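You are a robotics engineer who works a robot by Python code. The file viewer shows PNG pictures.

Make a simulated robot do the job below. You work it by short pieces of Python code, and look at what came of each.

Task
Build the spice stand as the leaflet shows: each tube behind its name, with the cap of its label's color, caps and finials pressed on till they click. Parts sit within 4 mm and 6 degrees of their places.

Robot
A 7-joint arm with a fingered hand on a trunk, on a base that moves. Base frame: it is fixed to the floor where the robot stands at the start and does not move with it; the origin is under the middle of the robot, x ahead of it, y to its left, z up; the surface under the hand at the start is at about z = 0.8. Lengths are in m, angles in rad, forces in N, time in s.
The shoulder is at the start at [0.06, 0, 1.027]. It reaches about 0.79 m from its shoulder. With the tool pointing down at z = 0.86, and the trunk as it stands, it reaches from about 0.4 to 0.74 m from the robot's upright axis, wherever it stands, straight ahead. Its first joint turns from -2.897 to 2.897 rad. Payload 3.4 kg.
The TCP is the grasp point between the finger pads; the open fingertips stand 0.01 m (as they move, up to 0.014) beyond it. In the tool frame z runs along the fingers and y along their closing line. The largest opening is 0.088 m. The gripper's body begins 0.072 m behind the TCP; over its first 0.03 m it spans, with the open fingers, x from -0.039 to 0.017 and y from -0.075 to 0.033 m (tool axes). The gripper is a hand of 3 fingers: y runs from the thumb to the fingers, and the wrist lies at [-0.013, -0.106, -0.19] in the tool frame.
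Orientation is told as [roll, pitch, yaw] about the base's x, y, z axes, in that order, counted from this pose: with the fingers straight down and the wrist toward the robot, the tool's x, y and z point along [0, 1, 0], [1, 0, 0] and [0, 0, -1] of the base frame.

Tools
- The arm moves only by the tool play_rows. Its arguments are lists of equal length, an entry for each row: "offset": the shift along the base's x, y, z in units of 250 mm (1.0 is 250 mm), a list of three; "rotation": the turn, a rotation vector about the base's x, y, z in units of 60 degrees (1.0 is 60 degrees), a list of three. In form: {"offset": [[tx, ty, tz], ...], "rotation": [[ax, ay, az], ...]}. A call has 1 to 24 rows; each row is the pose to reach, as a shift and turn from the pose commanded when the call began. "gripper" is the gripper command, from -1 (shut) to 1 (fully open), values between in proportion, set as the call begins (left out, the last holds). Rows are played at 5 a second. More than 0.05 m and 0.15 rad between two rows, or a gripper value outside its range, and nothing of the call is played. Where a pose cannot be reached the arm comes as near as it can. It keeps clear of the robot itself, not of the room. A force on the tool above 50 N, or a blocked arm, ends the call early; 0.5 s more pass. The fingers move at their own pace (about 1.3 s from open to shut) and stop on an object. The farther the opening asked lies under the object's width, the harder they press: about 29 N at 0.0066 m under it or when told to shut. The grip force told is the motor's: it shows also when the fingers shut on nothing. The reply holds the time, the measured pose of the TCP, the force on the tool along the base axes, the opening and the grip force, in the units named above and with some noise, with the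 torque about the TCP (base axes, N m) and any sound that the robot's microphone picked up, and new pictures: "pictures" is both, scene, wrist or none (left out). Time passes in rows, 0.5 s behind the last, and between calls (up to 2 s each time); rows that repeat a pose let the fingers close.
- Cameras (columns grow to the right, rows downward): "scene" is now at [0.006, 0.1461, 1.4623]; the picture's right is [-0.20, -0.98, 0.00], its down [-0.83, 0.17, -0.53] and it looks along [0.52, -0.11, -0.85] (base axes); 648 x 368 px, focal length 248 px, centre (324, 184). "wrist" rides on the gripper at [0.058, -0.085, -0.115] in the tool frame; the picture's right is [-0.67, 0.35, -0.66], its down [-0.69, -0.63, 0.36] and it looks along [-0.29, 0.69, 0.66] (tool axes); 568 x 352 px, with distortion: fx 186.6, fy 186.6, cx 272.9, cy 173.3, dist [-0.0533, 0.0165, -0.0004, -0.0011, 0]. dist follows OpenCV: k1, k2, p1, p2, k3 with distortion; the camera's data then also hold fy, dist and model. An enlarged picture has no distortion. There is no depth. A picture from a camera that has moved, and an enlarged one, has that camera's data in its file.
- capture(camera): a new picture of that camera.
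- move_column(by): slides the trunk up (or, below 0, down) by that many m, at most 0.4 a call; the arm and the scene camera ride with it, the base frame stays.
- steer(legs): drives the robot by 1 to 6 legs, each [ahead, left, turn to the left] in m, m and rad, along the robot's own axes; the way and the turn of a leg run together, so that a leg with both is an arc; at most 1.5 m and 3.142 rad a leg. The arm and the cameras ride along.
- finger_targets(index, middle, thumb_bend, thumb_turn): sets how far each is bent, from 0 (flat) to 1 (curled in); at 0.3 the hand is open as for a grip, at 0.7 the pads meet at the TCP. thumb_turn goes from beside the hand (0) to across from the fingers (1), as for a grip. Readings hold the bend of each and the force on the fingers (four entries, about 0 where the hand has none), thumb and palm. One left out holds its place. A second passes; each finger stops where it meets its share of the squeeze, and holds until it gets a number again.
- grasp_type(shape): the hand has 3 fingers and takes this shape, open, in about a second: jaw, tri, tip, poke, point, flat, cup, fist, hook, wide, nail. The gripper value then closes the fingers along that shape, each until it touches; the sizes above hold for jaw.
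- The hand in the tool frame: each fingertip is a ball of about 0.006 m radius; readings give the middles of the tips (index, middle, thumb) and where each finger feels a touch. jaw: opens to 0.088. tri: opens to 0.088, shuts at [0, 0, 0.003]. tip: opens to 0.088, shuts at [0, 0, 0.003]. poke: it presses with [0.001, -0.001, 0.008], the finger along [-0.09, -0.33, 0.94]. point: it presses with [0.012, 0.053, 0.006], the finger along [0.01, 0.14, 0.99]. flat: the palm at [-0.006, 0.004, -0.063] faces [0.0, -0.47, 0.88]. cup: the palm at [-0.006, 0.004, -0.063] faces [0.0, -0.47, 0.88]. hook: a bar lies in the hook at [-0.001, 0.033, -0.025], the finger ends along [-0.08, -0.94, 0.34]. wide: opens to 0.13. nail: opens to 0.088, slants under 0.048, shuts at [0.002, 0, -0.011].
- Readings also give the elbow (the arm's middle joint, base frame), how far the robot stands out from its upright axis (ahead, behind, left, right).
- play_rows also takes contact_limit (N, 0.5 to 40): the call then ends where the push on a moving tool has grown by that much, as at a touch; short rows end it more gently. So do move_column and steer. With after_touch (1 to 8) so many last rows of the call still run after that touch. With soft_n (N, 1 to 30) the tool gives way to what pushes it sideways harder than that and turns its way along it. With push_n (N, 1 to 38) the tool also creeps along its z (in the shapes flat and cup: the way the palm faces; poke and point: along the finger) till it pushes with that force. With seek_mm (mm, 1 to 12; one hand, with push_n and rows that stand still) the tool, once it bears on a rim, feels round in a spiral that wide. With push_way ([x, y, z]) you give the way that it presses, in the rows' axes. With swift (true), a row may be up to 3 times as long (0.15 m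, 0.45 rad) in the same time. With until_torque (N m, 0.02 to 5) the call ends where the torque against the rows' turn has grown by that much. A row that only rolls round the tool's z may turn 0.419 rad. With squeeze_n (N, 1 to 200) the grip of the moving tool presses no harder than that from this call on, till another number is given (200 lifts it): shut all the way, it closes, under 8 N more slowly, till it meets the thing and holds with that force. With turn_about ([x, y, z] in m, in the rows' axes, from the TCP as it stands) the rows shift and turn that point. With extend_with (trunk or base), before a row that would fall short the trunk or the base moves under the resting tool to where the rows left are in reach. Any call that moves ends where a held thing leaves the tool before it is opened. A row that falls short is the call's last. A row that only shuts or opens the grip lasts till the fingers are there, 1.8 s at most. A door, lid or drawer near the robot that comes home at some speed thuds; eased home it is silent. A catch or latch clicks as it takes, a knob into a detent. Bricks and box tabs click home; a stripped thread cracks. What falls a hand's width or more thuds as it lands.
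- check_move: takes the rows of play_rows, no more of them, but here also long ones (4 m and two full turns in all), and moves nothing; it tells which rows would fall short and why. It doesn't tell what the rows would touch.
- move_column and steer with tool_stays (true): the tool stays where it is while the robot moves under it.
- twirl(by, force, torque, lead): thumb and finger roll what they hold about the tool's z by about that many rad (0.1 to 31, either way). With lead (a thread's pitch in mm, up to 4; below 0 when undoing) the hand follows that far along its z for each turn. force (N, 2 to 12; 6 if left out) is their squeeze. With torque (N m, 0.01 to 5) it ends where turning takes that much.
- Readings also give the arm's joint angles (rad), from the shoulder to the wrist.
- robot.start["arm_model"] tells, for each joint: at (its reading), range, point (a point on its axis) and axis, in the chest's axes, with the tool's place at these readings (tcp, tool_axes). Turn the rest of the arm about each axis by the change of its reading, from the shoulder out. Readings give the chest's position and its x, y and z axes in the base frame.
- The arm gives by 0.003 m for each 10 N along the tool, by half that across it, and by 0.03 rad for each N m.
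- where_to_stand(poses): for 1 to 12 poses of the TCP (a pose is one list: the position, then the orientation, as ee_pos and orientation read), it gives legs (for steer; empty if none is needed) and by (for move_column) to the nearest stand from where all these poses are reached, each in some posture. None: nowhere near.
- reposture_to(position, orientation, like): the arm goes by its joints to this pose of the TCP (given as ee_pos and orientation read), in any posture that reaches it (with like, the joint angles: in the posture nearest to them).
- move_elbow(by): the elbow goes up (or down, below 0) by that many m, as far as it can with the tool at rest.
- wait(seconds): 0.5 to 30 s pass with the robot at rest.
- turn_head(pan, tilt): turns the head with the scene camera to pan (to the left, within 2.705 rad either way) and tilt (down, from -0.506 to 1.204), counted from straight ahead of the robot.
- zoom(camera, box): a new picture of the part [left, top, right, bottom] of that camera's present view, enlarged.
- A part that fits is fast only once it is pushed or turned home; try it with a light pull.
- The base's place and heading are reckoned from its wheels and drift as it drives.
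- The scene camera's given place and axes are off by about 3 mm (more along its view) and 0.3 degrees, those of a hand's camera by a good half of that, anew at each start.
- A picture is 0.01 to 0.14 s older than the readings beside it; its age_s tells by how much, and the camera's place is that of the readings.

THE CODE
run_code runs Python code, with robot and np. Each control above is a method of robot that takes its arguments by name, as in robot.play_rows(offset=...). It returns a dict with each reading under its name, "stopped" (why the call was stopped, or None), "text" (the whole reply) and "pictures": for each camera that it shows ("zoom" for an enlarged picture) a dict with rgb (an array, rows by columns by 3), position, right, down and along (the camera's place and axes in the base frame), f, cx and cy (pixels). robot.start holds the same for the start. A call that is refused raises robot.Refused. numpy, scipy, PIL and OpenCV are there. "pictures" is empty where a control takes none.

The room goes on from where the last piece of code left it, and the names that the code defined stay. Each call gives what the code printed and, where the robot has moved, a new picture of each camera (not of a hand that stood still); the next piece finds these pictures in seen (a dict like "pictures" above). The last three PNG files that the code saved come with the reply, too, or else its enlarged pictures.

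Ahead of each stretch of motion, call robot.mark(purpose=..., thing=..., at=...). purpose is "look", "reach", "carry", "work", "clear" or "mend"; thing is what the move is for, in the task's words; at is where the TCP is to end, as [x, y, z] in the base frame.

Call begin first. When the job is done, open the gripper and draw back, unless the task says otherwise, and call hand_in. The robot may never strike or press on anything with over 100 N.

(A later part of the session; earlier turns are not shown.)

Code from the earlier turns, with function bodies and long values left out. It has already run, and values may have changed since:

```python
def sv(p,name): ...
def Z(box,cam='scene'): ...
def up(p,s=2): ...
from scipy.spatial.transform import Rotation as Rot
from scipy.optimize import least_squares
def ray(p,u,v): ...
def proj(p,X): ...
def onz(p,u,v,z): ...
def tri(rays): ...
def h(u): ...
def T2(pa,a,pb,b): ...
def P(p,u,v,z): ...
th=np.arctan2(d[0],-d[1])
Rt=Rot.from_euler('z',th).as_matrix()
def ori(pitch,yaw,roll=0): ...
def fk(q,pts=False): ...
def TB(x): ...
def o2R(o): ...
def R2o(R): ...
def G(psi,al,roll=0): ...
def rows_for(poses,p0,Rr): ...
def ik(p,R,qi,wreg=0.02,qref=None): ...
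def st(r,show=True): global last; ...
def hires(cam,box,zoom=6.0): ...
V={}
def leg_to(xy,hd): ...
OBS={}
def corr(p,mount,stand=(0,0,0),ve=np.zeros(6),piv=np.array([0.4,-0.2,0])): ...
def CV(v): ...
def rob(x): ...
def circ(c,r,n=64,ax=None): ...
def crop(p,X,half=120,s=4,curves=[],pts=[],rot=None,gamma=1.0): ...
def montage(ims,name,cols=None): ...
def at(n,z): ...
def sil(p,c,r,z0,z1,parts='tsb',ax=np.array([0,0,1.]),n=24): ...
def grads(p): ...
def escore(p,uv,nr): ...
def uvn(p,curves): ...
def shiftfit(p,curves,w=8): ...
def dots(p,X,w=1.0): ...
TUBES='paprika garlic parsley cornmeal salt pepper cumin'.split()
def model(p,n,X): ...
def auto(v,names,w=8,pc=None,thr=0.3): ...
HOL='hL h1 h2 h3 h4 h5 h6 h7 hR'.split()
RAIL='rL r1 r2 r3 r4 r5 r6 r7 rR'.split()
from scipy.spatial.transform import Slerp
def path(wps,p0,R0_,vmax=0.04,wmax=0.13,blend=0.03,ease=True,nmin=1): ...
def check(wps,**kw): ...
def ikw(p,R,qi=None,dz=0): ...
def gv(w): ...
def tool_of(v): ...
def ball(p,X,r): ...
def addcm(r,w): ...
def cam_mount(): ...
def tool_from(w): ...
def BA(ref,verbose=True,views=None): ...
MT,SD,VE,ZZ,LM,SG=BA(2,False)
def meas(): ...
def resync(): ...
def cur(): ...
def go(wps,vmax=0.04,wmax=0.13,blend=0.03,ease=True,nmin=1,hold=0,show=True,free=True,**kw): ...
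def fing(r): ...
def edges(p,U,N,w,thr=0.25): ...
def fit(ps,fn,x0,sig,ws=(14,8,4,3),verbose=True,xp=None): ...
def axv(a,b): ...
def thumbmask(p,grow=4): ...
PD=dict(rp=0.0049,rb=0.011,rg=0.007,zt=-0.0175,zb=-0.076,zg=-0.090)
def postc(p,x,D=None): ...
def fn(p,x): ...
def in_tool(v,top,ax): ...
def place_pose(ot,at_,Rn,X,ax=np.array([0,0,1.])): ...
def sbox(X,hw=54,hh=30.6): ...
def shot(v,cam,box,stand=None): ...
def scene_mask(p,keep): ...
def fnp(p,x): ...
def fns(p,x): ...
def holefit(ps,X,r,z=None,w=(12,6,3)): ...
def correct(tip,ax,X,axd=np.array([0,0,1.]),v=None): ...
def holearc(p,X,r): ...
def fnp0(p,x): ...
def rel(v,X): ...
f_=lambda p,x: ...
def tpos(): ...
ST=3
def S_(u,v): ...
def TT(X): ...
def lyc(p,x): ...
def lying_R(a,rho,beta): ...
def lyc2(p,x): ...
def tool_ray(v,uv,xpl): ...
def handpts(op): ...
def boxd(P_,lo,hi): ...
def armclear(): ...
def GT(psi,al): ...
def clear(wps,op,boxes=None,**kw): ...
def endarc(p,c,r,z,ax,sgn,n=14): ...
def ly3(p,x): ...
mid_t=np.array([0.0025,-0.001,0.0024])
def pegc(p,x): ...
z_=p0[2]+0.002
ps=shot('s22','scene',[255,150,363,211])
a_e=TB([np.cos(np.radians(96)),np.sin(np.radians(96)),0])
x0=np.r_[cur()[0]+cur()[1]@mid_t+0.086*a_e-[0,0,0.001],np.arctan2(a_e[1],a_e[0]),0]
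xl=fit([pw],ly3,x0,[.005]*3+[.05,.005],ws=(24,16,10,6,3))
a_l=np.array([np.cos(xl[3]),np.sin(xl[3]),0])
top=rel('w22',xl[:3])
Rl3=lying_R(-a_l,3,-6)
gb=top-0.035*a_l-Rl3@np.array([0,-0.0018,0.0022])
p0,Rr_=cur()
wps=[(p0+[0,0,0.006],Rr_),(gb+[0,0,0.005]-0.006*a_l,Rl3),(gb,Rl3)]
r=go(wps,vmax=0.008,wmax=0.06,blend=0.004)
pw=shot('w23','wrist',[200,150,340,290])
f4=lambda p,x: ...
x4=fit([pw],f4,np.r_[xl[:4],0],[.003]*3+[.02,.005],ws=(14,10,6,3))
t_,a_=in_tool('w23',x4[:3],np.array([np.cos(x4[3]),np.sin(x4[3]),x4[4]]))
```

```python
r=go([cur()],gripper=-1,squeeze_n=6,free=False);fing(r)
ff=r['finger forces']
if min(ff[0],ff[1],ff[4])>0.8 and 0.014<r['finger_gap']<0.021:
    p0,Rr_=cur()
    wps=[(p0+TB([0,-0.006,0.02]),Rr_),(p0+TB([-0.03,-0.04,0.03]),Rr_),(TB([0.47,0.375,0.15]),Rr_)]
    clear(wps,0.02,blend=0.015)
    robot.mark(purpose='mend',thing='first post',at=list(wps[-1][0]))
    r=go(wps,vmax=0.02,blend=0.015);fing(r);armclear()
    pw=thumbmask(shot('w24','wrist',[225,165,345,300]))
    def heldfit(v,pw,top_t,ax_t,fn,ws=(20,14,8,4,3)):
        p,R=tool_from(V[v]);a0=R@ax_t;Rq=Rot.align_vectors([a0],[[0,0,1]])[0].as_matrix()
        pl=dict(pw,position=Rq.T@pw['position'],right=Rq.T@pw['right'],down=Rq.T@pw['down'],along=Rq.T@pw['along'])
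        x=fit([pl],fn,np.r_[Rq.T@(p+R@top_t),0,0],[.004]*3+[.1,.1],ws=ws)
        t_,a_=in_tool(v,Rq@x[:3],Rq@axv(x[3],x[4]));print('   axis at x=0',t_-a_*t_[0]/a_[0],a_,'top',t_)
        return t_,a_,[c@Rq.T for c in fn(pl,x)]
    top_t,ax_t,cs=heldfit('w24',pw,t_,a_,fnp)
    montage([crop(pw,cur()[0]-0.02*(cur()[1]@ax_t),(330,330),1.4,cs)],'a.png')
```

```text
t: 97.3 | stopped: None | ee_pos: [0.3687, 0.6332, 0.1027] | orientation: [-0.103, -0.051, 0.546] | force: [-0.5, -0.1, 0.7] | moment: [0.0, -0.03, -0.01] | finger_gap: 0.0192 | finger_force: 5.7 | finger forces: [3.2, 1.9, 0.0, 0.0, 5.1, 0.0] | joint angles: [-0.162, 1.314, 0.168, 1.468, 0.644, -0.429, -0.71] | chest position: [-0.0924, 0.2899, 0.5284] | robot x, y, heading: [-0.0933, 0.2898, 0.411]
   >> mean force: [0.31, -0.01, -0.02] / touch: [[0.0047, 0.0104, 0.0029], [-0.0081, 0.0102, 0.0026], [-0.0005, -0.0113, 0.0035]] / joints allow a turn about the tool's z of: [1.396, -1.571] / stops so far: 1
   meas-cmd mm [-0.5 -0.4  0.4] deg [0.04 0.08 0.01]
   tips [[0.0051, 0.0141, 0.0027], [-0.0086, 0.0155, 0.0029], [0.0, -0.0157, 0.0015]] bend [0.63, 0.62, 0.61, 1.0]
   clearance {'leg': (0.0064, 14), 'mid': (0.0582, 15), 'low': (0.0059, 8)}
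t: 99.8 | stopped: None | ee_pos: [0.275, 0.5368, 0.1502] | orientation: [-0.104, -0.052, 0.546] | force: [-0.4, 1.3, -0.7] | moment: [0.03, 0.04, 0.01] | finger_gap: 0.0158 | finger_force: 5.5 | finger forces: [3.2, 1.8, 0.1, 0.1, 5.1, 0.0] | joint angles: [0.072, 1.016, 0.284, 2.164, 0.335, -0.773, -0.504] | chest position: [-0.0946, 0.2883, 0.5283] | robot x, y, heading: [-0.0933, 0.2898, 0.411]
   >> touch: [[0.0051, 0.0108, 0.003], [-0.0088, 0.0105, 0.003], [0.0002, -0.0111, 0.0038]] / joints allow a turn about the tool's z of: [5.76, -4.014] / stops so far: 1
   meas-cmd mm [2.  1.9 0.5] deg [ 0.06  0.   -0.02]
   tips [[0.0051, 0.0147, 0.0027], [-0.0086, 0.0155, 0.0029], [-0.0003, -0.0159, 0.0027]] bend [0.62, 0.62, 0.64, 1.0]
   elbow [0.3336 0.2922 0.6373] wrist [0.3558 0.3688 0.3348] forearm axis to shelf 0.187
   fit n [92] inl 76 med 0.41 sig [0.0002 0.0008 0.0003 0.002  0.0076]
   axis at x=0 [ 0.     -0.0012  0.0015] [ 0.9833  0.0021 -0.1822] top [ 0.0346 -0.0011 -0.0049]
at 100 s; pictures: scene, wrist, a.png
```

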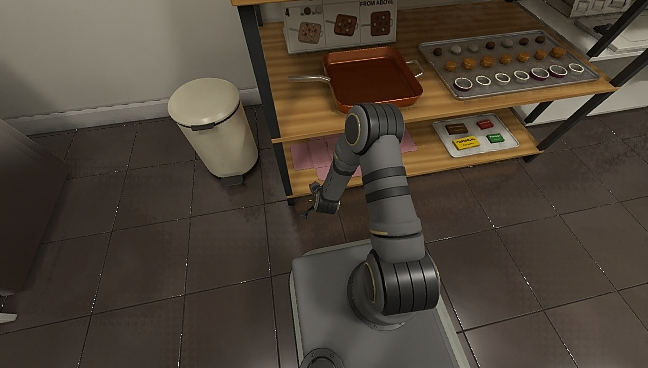

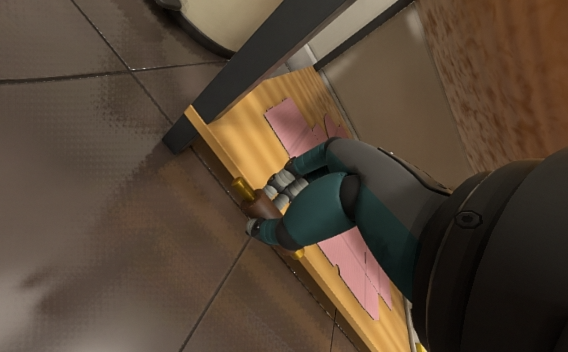

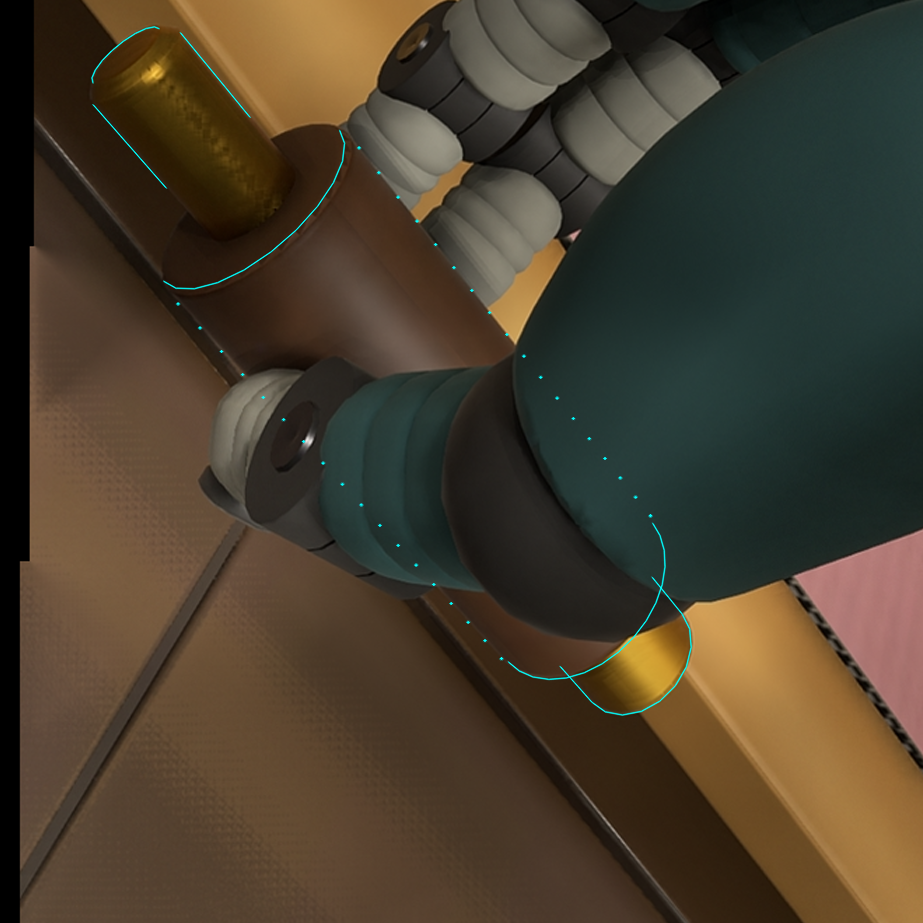

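```python
tip_t=top_t+ax_t*PD['zg']
pu,Ru=place_pose(np.zeros(3),ax_t,GT(92,80),TB([0.45,0.36,0.47]))
p0,Rr_=cur();Rm=Slerp([0,1],Rot.from_matrix([Rr_,Ru]))(0.35).as_matrix()
wps=[(TB([0.452,0.37,0.27]),Rm),(pu,Ru)]
clear(wps,0.02);r=check(wps)
if 'every row' in r['text']:
    robot.mark(purpose='mend',thing='first post',at=list(pu+[0,0,0.5]))
    r=go(wps,vmax=0.035,wmax=0.13,blend=0.06);fing(r);armclear();print(r['stands out'],tpos())
    if not r['stopped'] and r['stands out'][0]+tpos()[0]<0.515:
        r=st(robot.move_column(by=0.4),False)
        if not r['stopped']: r=st(robot.move_column(by=0.1))
        resync();fing(r)
        pw=thumbmask(shot('w25','wrist',[225,165,345,300]));top_t,ax_t,cs=heldfit('w25',pw,top_t,ax_t,fnp)
```

```text
clearance {'leg': (0.0722, 4), 'mid': (0.0338, 5), 'low': (0.0698, 1)}
13 rows: every row is in reach
t: 102.8 | stopped: None | ee_pos: [0.2624, 0.5136, 0.4694] | orientation: [1.386, -0.001, 0.46] | force: [0.0, 0.3, -0.6] | moment: [0.0, 0.01, 0.03] | finger_gap: 0.0157 | finger_force: 5.7 | finger forces: [3.2, 2.0, 0.0, 0.0, 5.2, 0.0] | joint angles: [1.805, 1.679, 1.477, 2.33, -0.492, 0.457, 0.206] | chest position: [-0.0937, 0.2886, 0.5259] | robot x, y, heading: [-0.0934, 0.2897, 0.411]
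   >> touch: [[0.0048, 0.0101, 0.0029], [-0.0092, 0.0098, 0.0031], [-0.0007, -0.0107, 0.0031]] / joints allow a turn about the tool's z of: [3.491, -3.316] / stops so far: 1
   meas-cmd mm [0.6 0.3 0.8] deg [-0.05  0.01  0.14]
   tips [[0.0049, 0.0136, 0.0027], [-0.0086, 0.0155, 0.0029], [-0.0003, -0.0159, 0.0027]] bend [0.62, 0.62, 0.64, 1.0]
   elbow [0.0663 0.0403 0.4965] wrist [0.3513 0.1673 0.4914] forearm axis to shelf 0.196
[0.464, 0.279, 0.281, 0.327] [ 0.0341  0.3025 -0.013 ]
t: 109.6 | stopped: None | ee_pos: [0.2614, 0.5121, 0.9692] | orientation: [1.384, -0.004, 0.461] | force: [0.0, 0.1, -1.0] | moment: [0.05, -0.01, 0.01] | finger_gap: 0.0157 | finger_force: 6.0 | finger forces: [3.3, 2.0, 0.0, 0.0, 5.2, 0.0] | joint angles: [1.808, 1.688, 1.47, 2.33, -0.504, 0.461, 0.204] | chest position: [-0.094, 0.2888, 1.0288] | robot x, y, heading: [-0.0933, 0.2897, 0.411]
   >> touch: [[0.0048, 0.0104, 0.0032], [-0.0089, 0.0099, 0.003], [0.0002, -0.0103, 0.0035]] / stops so far: 1
   tips [[0.0049, 0.0136, 0.0027], [-0.0086, 0.0155, 0.0029], [-0.0003, -0.0159, 0.0027]] bend [0.62, 0.62, 0.64, 1.0]
   fit n [83] inl 76 med 0.18 sig [0.0002 0.0007 0.0003 0.002  0.0066]
   axis at x=0 [ 0.     -0.0004  0.0028] [ 0.9853 -0.0044 -0.1709] top [ 0.0342 -0.0006 -0.0031]
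at 110 s; pictures: scene, wrist, 488_zoom.png, 489_zoom.png, 490_zoom.png
```

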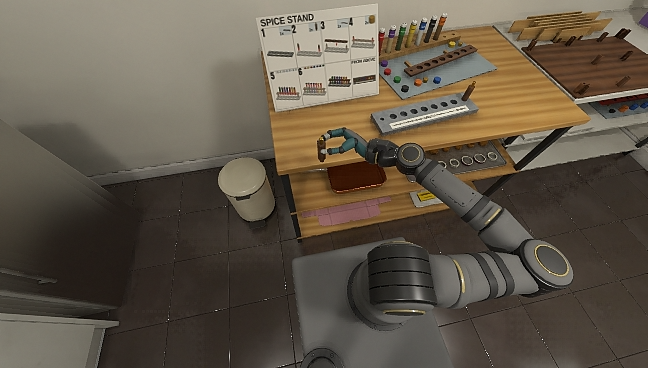

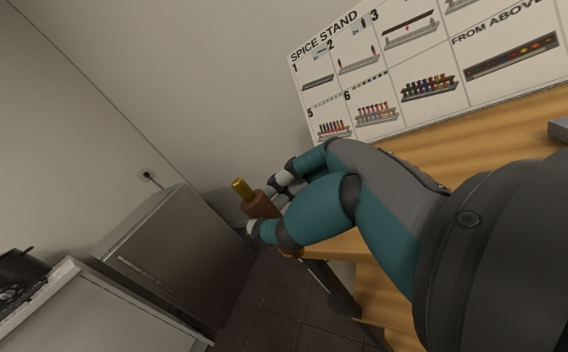

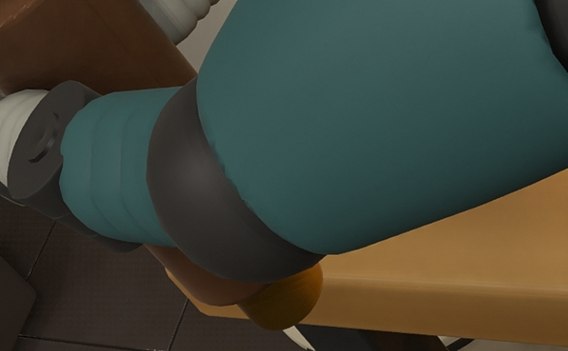

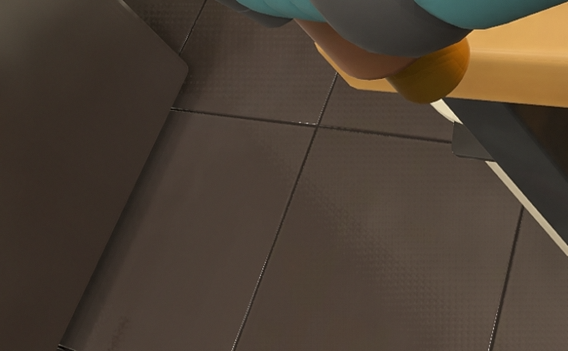

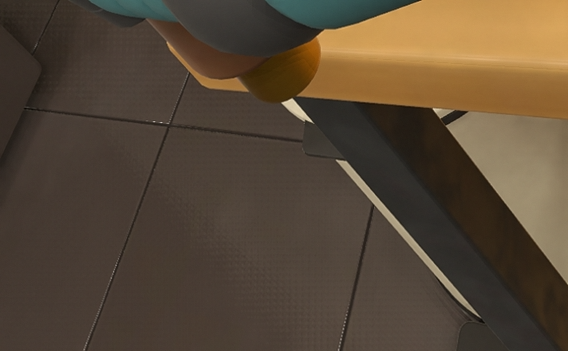

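```python
LM0={k:v.copy() for k,v in LM.items()}
LM0['edge1']=TB([0.5165,0.0,0.802]);LM0['edge2']=TB([0.5135,-0.44,0.802])
for k in('edge1','edge2'): LM[k]=LM0[k].copy()
def se2(X,s,c=None):
    c=LM0['h4'] if c is None else c
    return (np.array(X)-c)@Rot.from_euler('z',s[2]).as_matrix().T+c+[s[0],s[1],0]
S2=np.zeros(3);nshot=[100]
def locate(names,w=45,save='a.png'):
    global S2,ST
    ST+=1;SD[ST]=np.zeros(3);nshot[0]+=1;v='L%d'%nshot[0]
    p=robot.capture(camera='scene')['pictures']['scene'];uv=proj(corr(p,MT['scene']),np.array([LM[n] for n in names]))
    b=[max(0,uv[:,0].min()-16),max(0,uv[:,1].min()-14),min(648,uv[:,0].max()+16),min(368,uv[:,1].max()+16)]
    pc=shot(v,'scene',b);grads(V[v]);pc['g']=V[v]['g']
    hs=[n for n in names if n not in TUBES]
    s,sc=shiftfit(pc,sum([model(pc,n,LM[n]) for n in hs],[]),w);c=np.mean([LM[n] for n in hs],0)
    d=onz(pc,*(proj(pc,c)[0]+s),c[2])-c;S2=S2+[d[0],d[1],0]
    for it,ww in enumerate((12,4)):
        for n in LM0: LM[n]=se2(LM0[n],S2)
        import io,contextlib
        with contextlib.redirect_stdout(io.StringIO()): o=auto(v,names,ww,pc=pc,thr=0.55)
        ns=list(o)
        rs=lambda s:(proj(pc,se2(np.array([LM0[n] for n in ns]),s))-np.array([o[n] for n in ns])).ravel()
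        S2=least_squares(rs,S2,loss='cauchy',f_scale=1.0,x_scale=0.001).x
    for n in LM0: LM[n]=se2(LM0[n],S2)
    e=rs(S2).reshape(-1,2);OBS[v]={n:o[n] for n,q in zip(ns,e) if np.linalg.norm(q)<3}
    print('locate',v,S2,'n',len(ns),'med',np.median(np.linalg.norm(e,axis=1)).round(2),{n:q.round(1).tolist() for n,q in zip(ns,e) if np.linalg.norm(q)>1.5})
    print('   robot in table frame',tpos0())
    if save: sv(pc,save)
    return pc
def tpos0():
    X,Y,H=last['robot x, y, heading'];c=LM0['h4'];P_=(np.array([X,Y,0])-c-[S2[0],S2[1],0])@Rot.from_euler('z',-S2[2]).as_matrix().T+c
    return np.r_[TT(P_)[:2],H-S2[2]-th]
def T0(x): return se2(TB(x),S2)
pc=locate(HOL[:-1]+RAIL+TUBES)
```

```text
locate L101 [ 0.0067 -0.006  -0.0018] n 24 med 0.28 {}
   robot in table frame [ 0.0298  0.3095 -0.0113]
at 110 s; pictures: a.png
```

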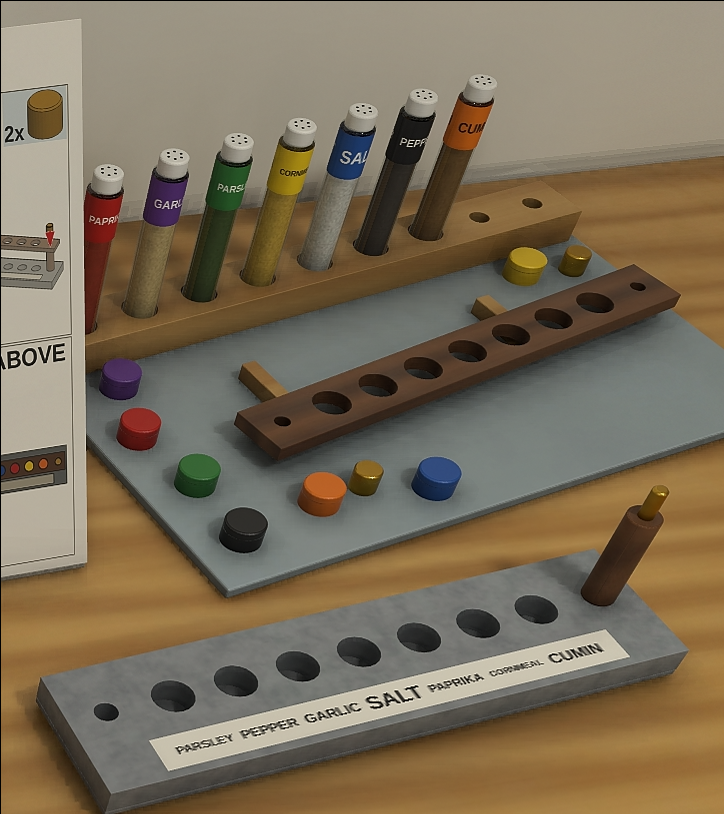

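```python
def drive(x,y,hd=-0.003,**kw):
    lg=leg_to(T0([x,y,0]),th+S2[2]+hd);r=st(robot.steer(legs=[lg],**kw));resync();print('   leg',np.round(lg,4),'now',tpos0());return r
robot.mark(purpose='carry',thing='first post',at=list(LM['hL']+[0,0,0.045]))
r=drive(0.243,-0.385);fing(r)
pc=locate(HOL[:5]+RAIL[:5]+TUBES)
```

```text
t: 113.8 | stopped: None | ee_pos: [0.7448, -0.0204, 0.9695] | orientation: [1.386, -0.003, 0.476] | force: [-0.7, -1.3, -0.5] | moment: [-0.02, 0.0, 0.04] | finger_gap: 0.0186 | finger_force: 6.4 | finger forces: [3.4, 2.0, 0.0, 0.0, 5.4, 0.0] | joint angles: [1.808, 1.686, 1.471, 2.33, -0.503, 0.461, 0.208] | chest position: [0.3923, -0.2492, 1.0279] | robot x, y, heading: [0.3939, -0.2499, 0.433]
   >> touch: [[0.0052, 0.0101, 0.0033], [-0.0096, 0.0106, 0.003], [0.0006, -0.0113, 0.0024]] / stops so far: 1
   leg [ 0.2181 -0.693   0.0083] now [ 0.2531 -0.3824  0.0107]
   tips [[0.0049, 0.0136, 0.0027], [-0.0086, 0.0155, 0.0029], [0.0002, -0.0148, 0.0018]] bend [0.62, 0.62, 0.61, 1.0]
locate L102 [ 0.0021  0.0012 -0.0037] n 16 med 0.11 {}
   robot in table frame [ 0.2549 -0.3916  0.0127]
at 114 s; pictures: scene, wrist, a.png
```

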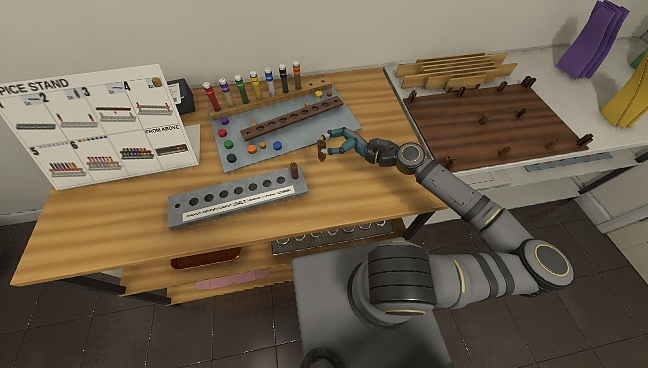

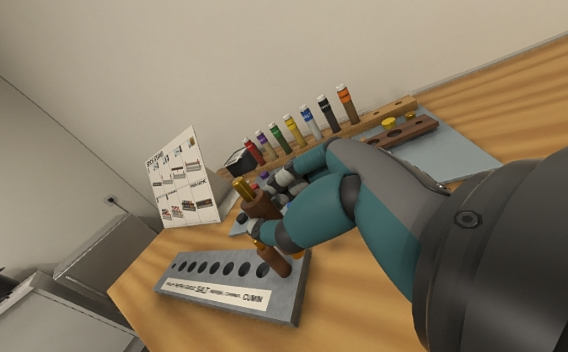

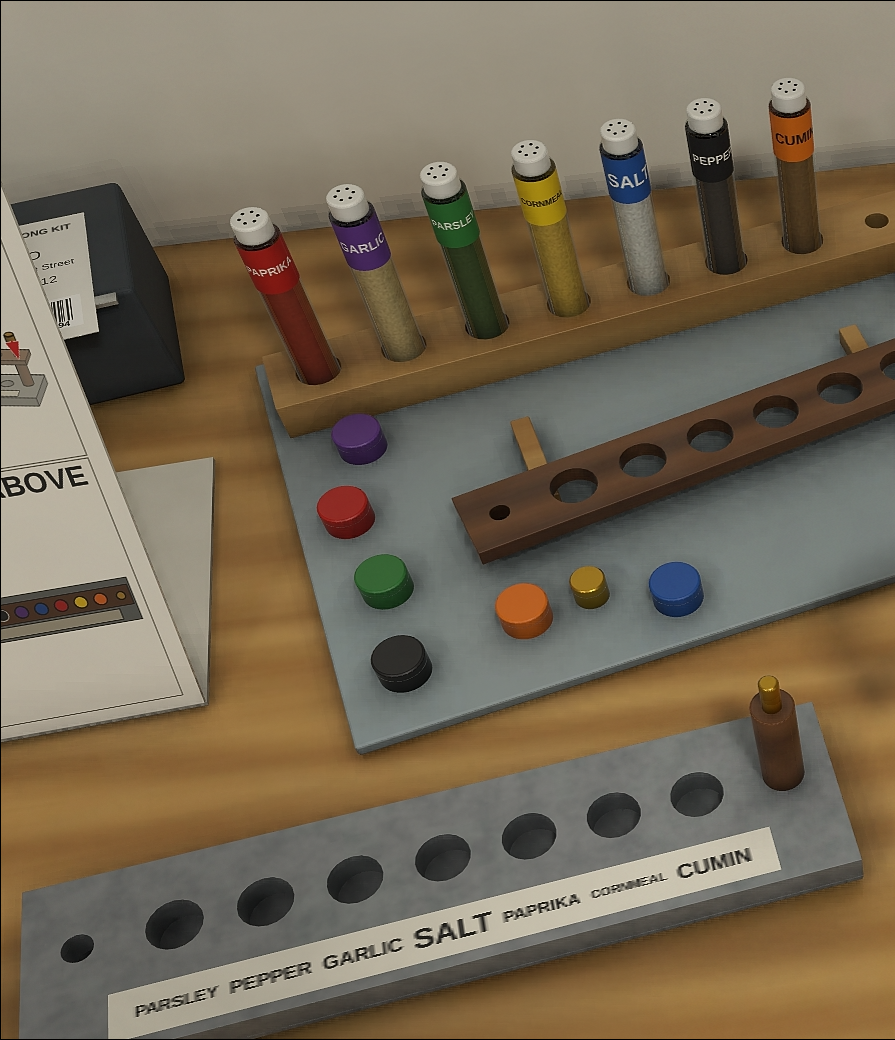

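```python
r=drive(0.2665,-0.386,contact_limit=10)
pc=locate(HOL[:5]+RAIL[:5]+TUBES,w=12,save=None)
tip_t=top_t+ax_t*PD['zg']
hov,Rh_=place_pose(tip_t,ax_t,GT(92,80),LM['hL']+[0,0,0.008])
p0,Rr_=cur()
wps=[(p0+TB([-0.04,0.10,0.01]),Rr_),(hov+TB([-0.005,-0.03,0.035]),Rh_),(hov,Rh_)]
r=check(wps)
if 'every row' in r['text']:
    r=go(wps);fing(r);print(TT(np.array(r['elbow'])))
    pw=thumbmask(shot('w26','wrist',[225,165,345,300]));ps=shot('s26','scene',sbox(LM['hL']+[0,0,0.045]))
    top_t,ax_t,cs=heldfit('w26',pw,top_t,ax_t,fnp);p,R=tool_from(V['w26']);tip=p+R@(top_t+ax_t*PD['zg']);ax=R@ax_t
    hw=fit([pw],lambda p,x:holearc(p,x,0.0076),LM['hL'],[.003,.003,.0001],ws=(14,8,3));print('hole',hw,LM['hL'],'tip-hole',tip-hw,'axis',ax)
    xs=np.r_[p+R@top_t+LM['hL']-hw,ax[:2]]
    montage([crop(pw,cur()[0]-[0,0,0.025],(300,330),1.5,cs+[circ(hw,0.0076)]),crop(ps,cur()[0]-[0,0,0.02],(90,110),4.5,postc(ps,xs)+[circ(LM['hL'],0.0076)])],'a.png')
```

```text
t: 114.8 | stopped: None | ee_pos: [0.7562, -0.0161, 0.969] | orientation: [1.386, 0.0, 0.46] | force: [-0.1, -0.2, 0.1] | moment: [-0.02, -0.01, 0.0] | finger_gap: 0.0186 | finger_force: 6.2 | finger forces: [3.4, 2.0, 0.1, 0.0, 5.3, 0.1] | joint angles: [1.808, 1.686, 1.471, 2.33, -0.503, 0.461, 0.208] | chest position: [0.4004, -0.2392, 1.0285] | robot x, y, heading: [0.3992, -0.2364, 0.41]
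   >> touch: [[0.0043, 0.0107, 0.0028], [-0.0091, 0.0094, 0.0018], [0.0011, -0.0108, 0.0023]] / stops so far: 1
   leg [ 0.0116  0.0056 -0.0157] now [ 0.2653 -0.3815 -0.0103]
locate L103 [ 0.0021  0.0012 -0.0037] n 17 med 0.09 {}
   robot in table frame [ 0.2653 -0.3815 -0.0103]
13 rows: would fall short: row 3, 4, 5, 6, 7 (row 3: joint 4 at its end (1 is at the shoulder); short by 0.011 m and 0.0 rad; another posture of the arm reaches the last pose; with extend_with the robot looks for a place from which the rows are in reach)
at 115 s; pictures: scene, wrist, 517_zoom.png, 518_zoom.png, 519_zoom.png
```

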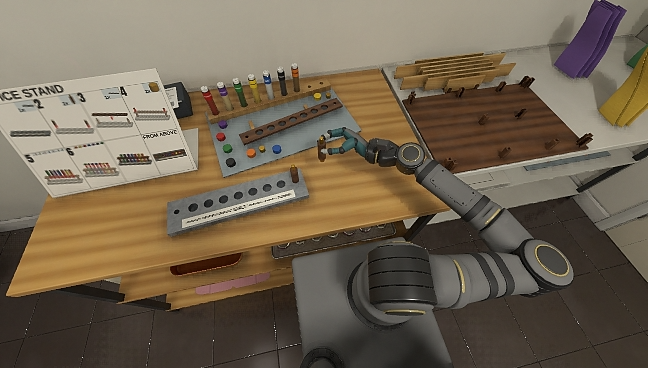

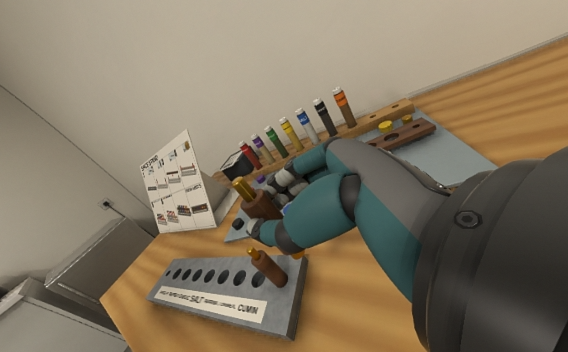

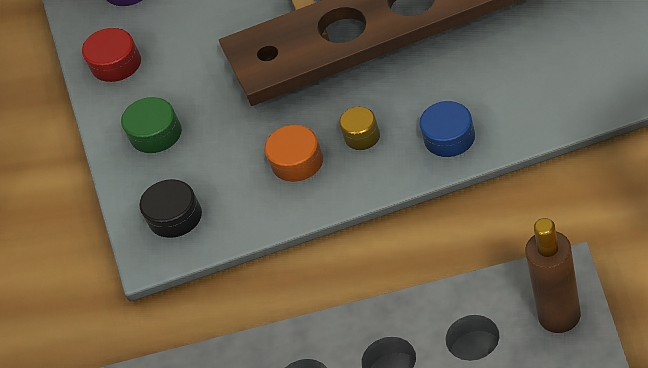

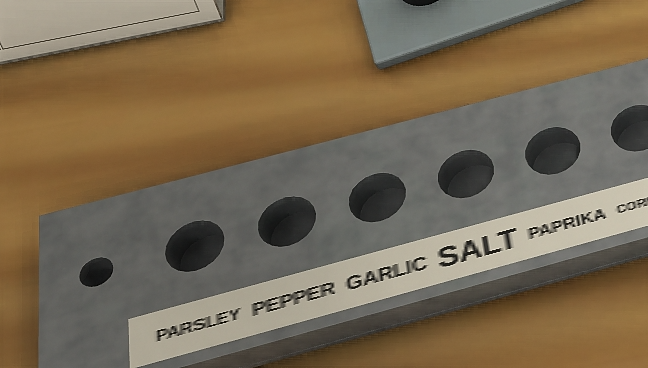

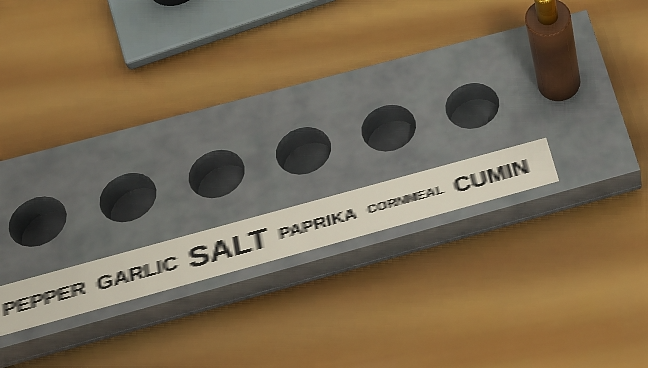

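```python
wps=[(T0([0.735,-0.20,0.985]),Rr_),(hov+TB([0.012,-0.03,0.04]),Rh_),(hov,Rh_)]
r=check(wps,blend=0.06)
if 'every row' in r['text']:
    r=go(wps,blend=0.05);fing(r);print(TT(np.array(r['elbow'])))
    pw=thumbmask(shot('w26','wrist',[225,165,345,300]));ps=shot('s26','scene',sbox(LM['hL']+[0,0,0.045]))
    top_t,ax_t,cs=heldfit('w26',pw,top_t,ax_t,fnp);p,R=tool_from(V['w26']);tip=p+R@(top_t+ax_t*PD['zg']);ax=R@ax_t
    hw=fit([pw],lambda p,x:holearc(p,x,0.0076),LM['hL'],[.003,.003,.0001],ws=(14,8,3));print('hole',hw,LM['hL'],'tip-hole',tip-hw,'axis',ax)
    xs=np.r_[p+R@top_t+LM['hL']-hw,ax[:2]]
    montage([crop(pw,cur()[0]-[0,0,0.025],(300,330),1.5,cs+[circ(hw,0.0076)]),crop(ps,cur()[0]-[0,0,0.02],(90,110),4.5,postc(ps,xs)+[circ(LM['hL'],0.0076)])],'a.png')
```

```text
14 rows: every row is in reach
t: 118.8 | stopped: None | ee_pos: [0.5549, 0.3587, 0.8883] | orientation: [1.398, 0.007, 0.458] | force: [0.1, 1.0, 0.0] | moment: [0.02, 0.02, 0.02] | finger_gap: 0.0164 | finger_force: 5.7 | finger forces: [2.9, 2.1, 0.0, 0.0, 5.1, 0.0] | joint angles: [0.098, 1.515, 1.18, 1.918, -0.232, -0.866, 0.291] | chest position: [0.401, -0.2388, 1.0281] | robot x, y, heading: [0.3991, -0.2365, 0.41]
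   >> touch: [[0.0052, 0.0101, 0.0037], [-0.0104, 0.0104, 0.0022], [0.0003, -0.0114, 0.0034]] / joints allow a turn about the tool's z of: [3.665, -5.585] / stops so far: 1
   meas-cmd mm [ 0.7 -2.   0.4] deg [-0.04  0.14 -0.08]
   tips [[0.0049, 0.0136, 0.0027], [-0.0094, 0.014, 0.0027], [0.0008, -0.0158, 0.0026]] bend [0.63, 0.62, 0.62, 1.0]
[ 0.5924 -0.3799  1.0329]
   fit n [95] inl 82 med 0.2 sig [0.0002 0.0007 0.0003 0.0018 0.006 ]
   axis at x=0 [ 0.     -0.0008  0.0025] [ 0.9833  0.0172 -0.1813] top [ 0.0343 -0.0002 -0.0039]
   fit n [40] inl 38 med 0.16 sig [0.0001 0.0001 0.0001]
hole [0.5532 0.3629 0.8226] [0.553  0.3628 0.8226] tip-hole [-0.0009 -0.0028  0.0093] axis [ 0.0269 -0.0008  0.9996]
at 119 s; pictures: scene, wrist, a.png
```

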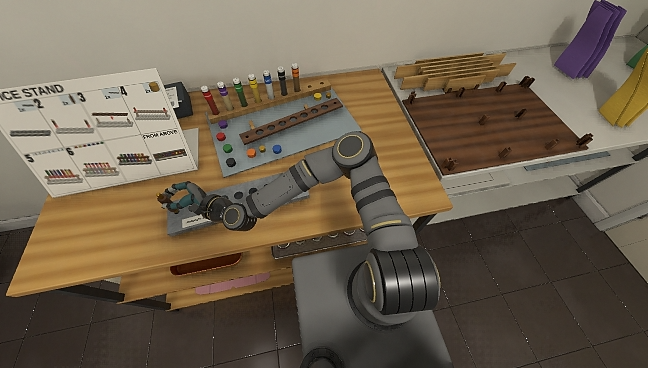

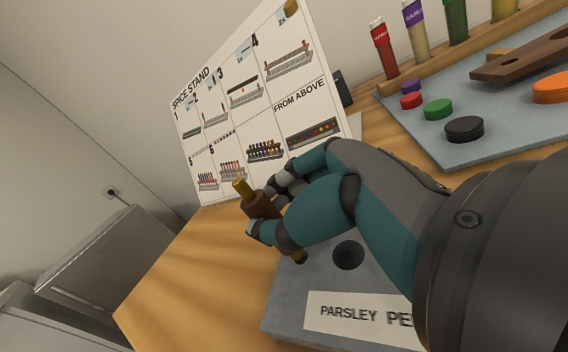

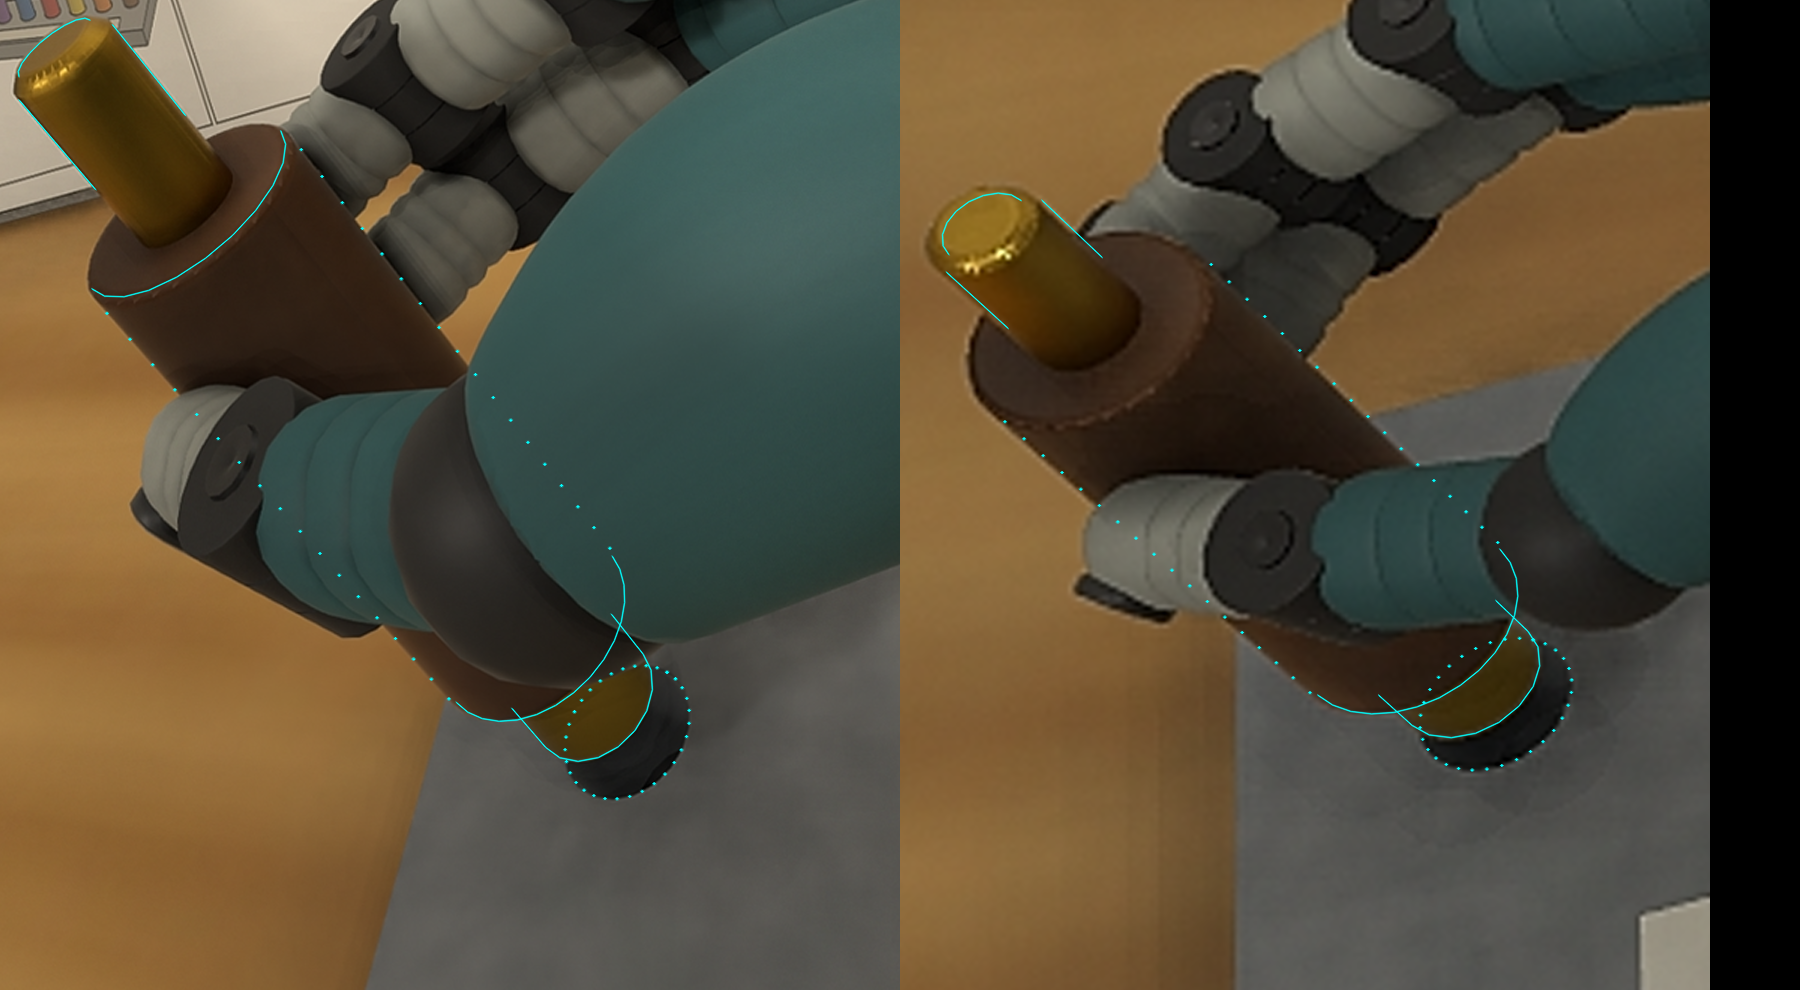

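```python
p0,Rr_=cur();pn,Rn=correct(tip,ax,hw+[0,0,0.003],v='w26');tg=pn-[0,0,0.0185]
robot.mark(purpose='carry',thing='first post',at=list(tg))
r=go([(pn,Rn),(tg,Rn)],vmax=0.005,ease=False,blend=0,contact_limit=3,free=False);fing(r);print('went down',p0[2]-last['ee_pos'][2])
ps=shot('s27','scene',sbox(LM['hL']+[0,0,0.045]))
xs=np.r_[LM['hL']+[0,0,-PD['zb']],0,0]
montage([crop(ps,cur()[0]-[0,0,0.01],(130,110),4.5,postc(ps,xs)[:6])],'a.png')
```

```text
t: 120.9 | stopped: stopped in row 6: the force on the tool changed by as much as was asked; the commanded pose now lies on the row's line, as far along as the tool got | ee_pos: [0.5559, 0.3627, 0.8666] | orientation: [1.384, -0.022, 0.456] | force: [-1.1, -0.2, 0.8] | moment: [-0.02, 0.02, -0.01] | finger_gap: 0.0165 | finger_force: 5.7 | finger forces: [3.1, 1.7, 0.0, 0.0, 5.4, 0.1] | joint angles: [0.065, 1.559, 1.136, 1.866, -0.304, -0.874, 0.305] | chest position: [0.4009, -0.239, 1.0281] | robot x, y, heading: [0.3991, -0.2365, 0.41]
   >> touch: [[0.0052, 0.0102, 0.0035], [-0.0096, 0.0096, 0.0025], [-0.0002, -0.0111, 0.003]] / joints allow a turn about the tool's z of: [3.665, -5.585] / stops so far: 1 / stopped in row 6: the force on the tool changed by as much as was asked; the commanded pose now lies on the row's line, as far along as the tool got
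   meas-cmd mm [1.7 0.8 2.4] deg [-0.02 -0.28 -0.1 ]
   tips [[0.0049, 0.0136, 0.0027], [-0.0094, 0.014, 0.0027], [0.0008, -0.0158, 0.0026]] bend [0.63, 0.62, 0.62, 1.0]
went down 0.0221627402215423
at 121 s; pictures: scene, wrist, a.png
```

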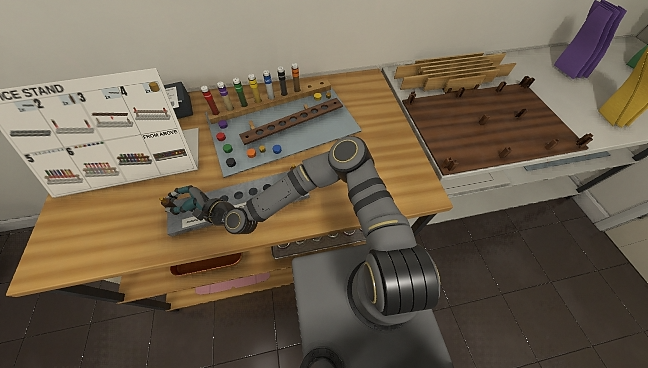

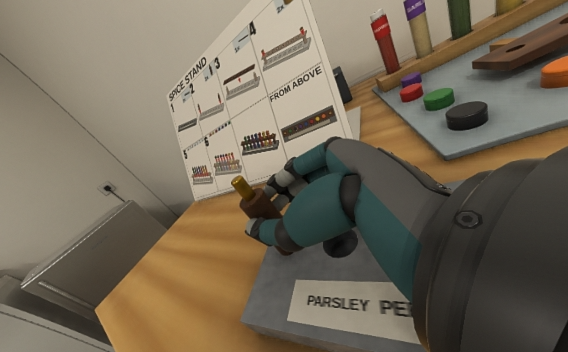

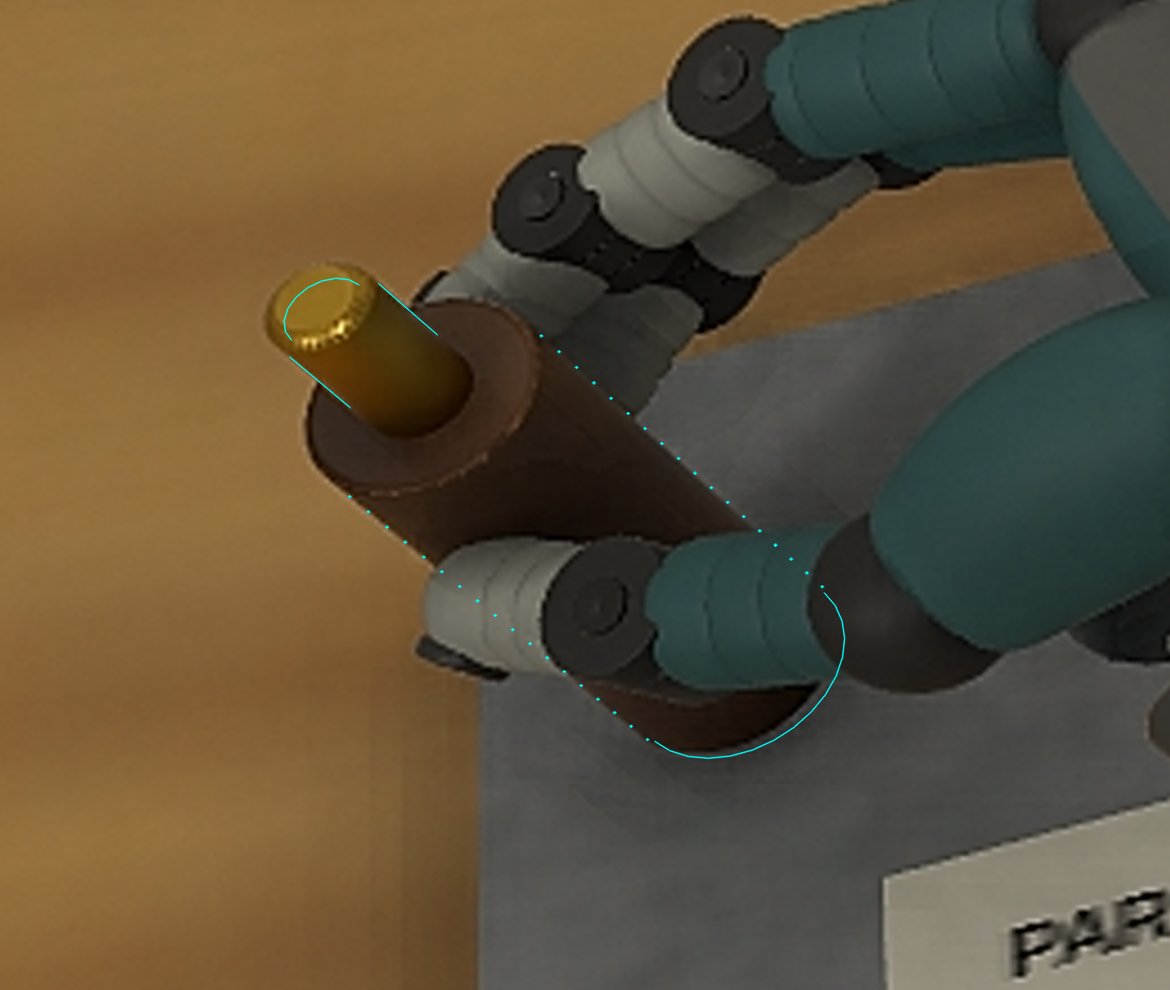

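```python
rr_=np.array([LM[n] for n in RAIL]);rc=rr_.mean(0);u,s,vt=np.linalg.svd(rr_-rc);rd=vt[0]*np.sign(vt[0]@(LM['rL']-LM['rR']));rd[2]=0
print('rail',rc,np.degrees(np.arctan2(rd[1],rd[0])),(rr_-rc)@rd,((rr_-rc)@np.cross(rd,[0,0,1])*1000).round(1))
hh_=np.array([LM[n] for n in HOL]);hc=hh_.mean(0);hd=(LM['hL']-LM['hR']);hd/=np.linalg.norm(hd);print('base',(hh_-hc)@hd)
print('corners',[(((LM[n]-rc)@rd).round(4),((LM[n]-rc)@np.cross(rd,[0,0,1])).round(4)) for n in ('rc1','rc2','rc3','rc4')])
Rr_g=G(np.degrees(np.arctan2(rd[1],rd[0])),0);gr=rc+[0,0,-0.0025]-Rr_g@np.array([-0.001,-0.001,0])
p0,Rr_=cur();back=p0-0.045*Rr_[:,2]+[0,0,0.01]
wps=[(back,Rr_),(back+TB([0.03,-0.03,0.09]),GT(95,60)),(gr+[0,0,0.10]+TB([-0.08,0.05,0]),Rr_g),(gr+[0,0,0.035],Rr_g)]
r=check(wps)
robot.mark(purpose='clear',thing='first post',at=list(back))
r=go([cur()],gripper=gv(0.048),free=False,show=False)
r=go(wps[:1],vmax=0.025,show=False,ease=False)
robot.mark(purpose='reach',thing='rail',at=list(gr))
r=go(wps[1:],gripper=gv(0.066),blend=0.05);print(TT(np.array(r['elbow'])));fing(r)
ps=shot('s28','scene',[155,80,370,235]);pw=shot('w28','wrist',[20,60,330,270]);sv(ps,'a.png');sv(pw,'b.png')
```

```text
rail [0.9725 0.1393 0.8302] 131.61792961836102 [ 0.1738  0.1289  0.0859  0.043  -0.     -0.043  -0.0858 -0.1288 -0.174 ] [-0.1  0.1  0.   0.   0.1  0.  -0.3 -0.1  0.2]
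base [ 0.1738  0.1288  0.0859  0.0429  0.     -0.043  -0.0859 -0.1288 -0.1737]
corners [(np.float64(0.1945), np.float64(0.0225)), (np.float64(0.1943), np.float64(-0.0256)), (np.float64(-0.1947), np.float64(-0.0233)), (np.float64(-0.1942), np.float64(0.0229))]
17 rows: every row is in reach
t: 127.6 | stopped: None | ee_pos: [0.9714, 0.1416, 0.8639] | orientation: [0.002, 0.001, 0.727] | force: [0.0, 0.4, 0.1] | moment: [0.01, 0.0, -0.02] | finger_gap: 0.0677 | finger_force: 0.1 | finger forces: [0.0, 0.1, 0.0, 0.1, 0.1, 0.0] | joint angles: [-0.04, 0.937, 0.18, 1.084, -0.031, 0.494, -0.188] | chest position: [0.4014, -0.239, 1.0281] | robot x, y, heading: [0.3991, -0.2365, 0.41]
   >> joints allow a turn about the tool's z of: [1.047, -0.698] / stops so far: 1
   meas-cmd mm [-0.6  0.4  1.3] deg [ 0.05  0.12 -0.  ]
[ 0.5558 -0.3704  1.1557]
   tips [[0.0047, 0.0376, 0.0035], [-0.0091, 0.0399, 0.0024], [0.0004, -0.0398, 0.0029]] bend [0.4, 0.4, 0.38, 0.99]
at 128 s; pictures: scene, wrist, a.png, b.png
```

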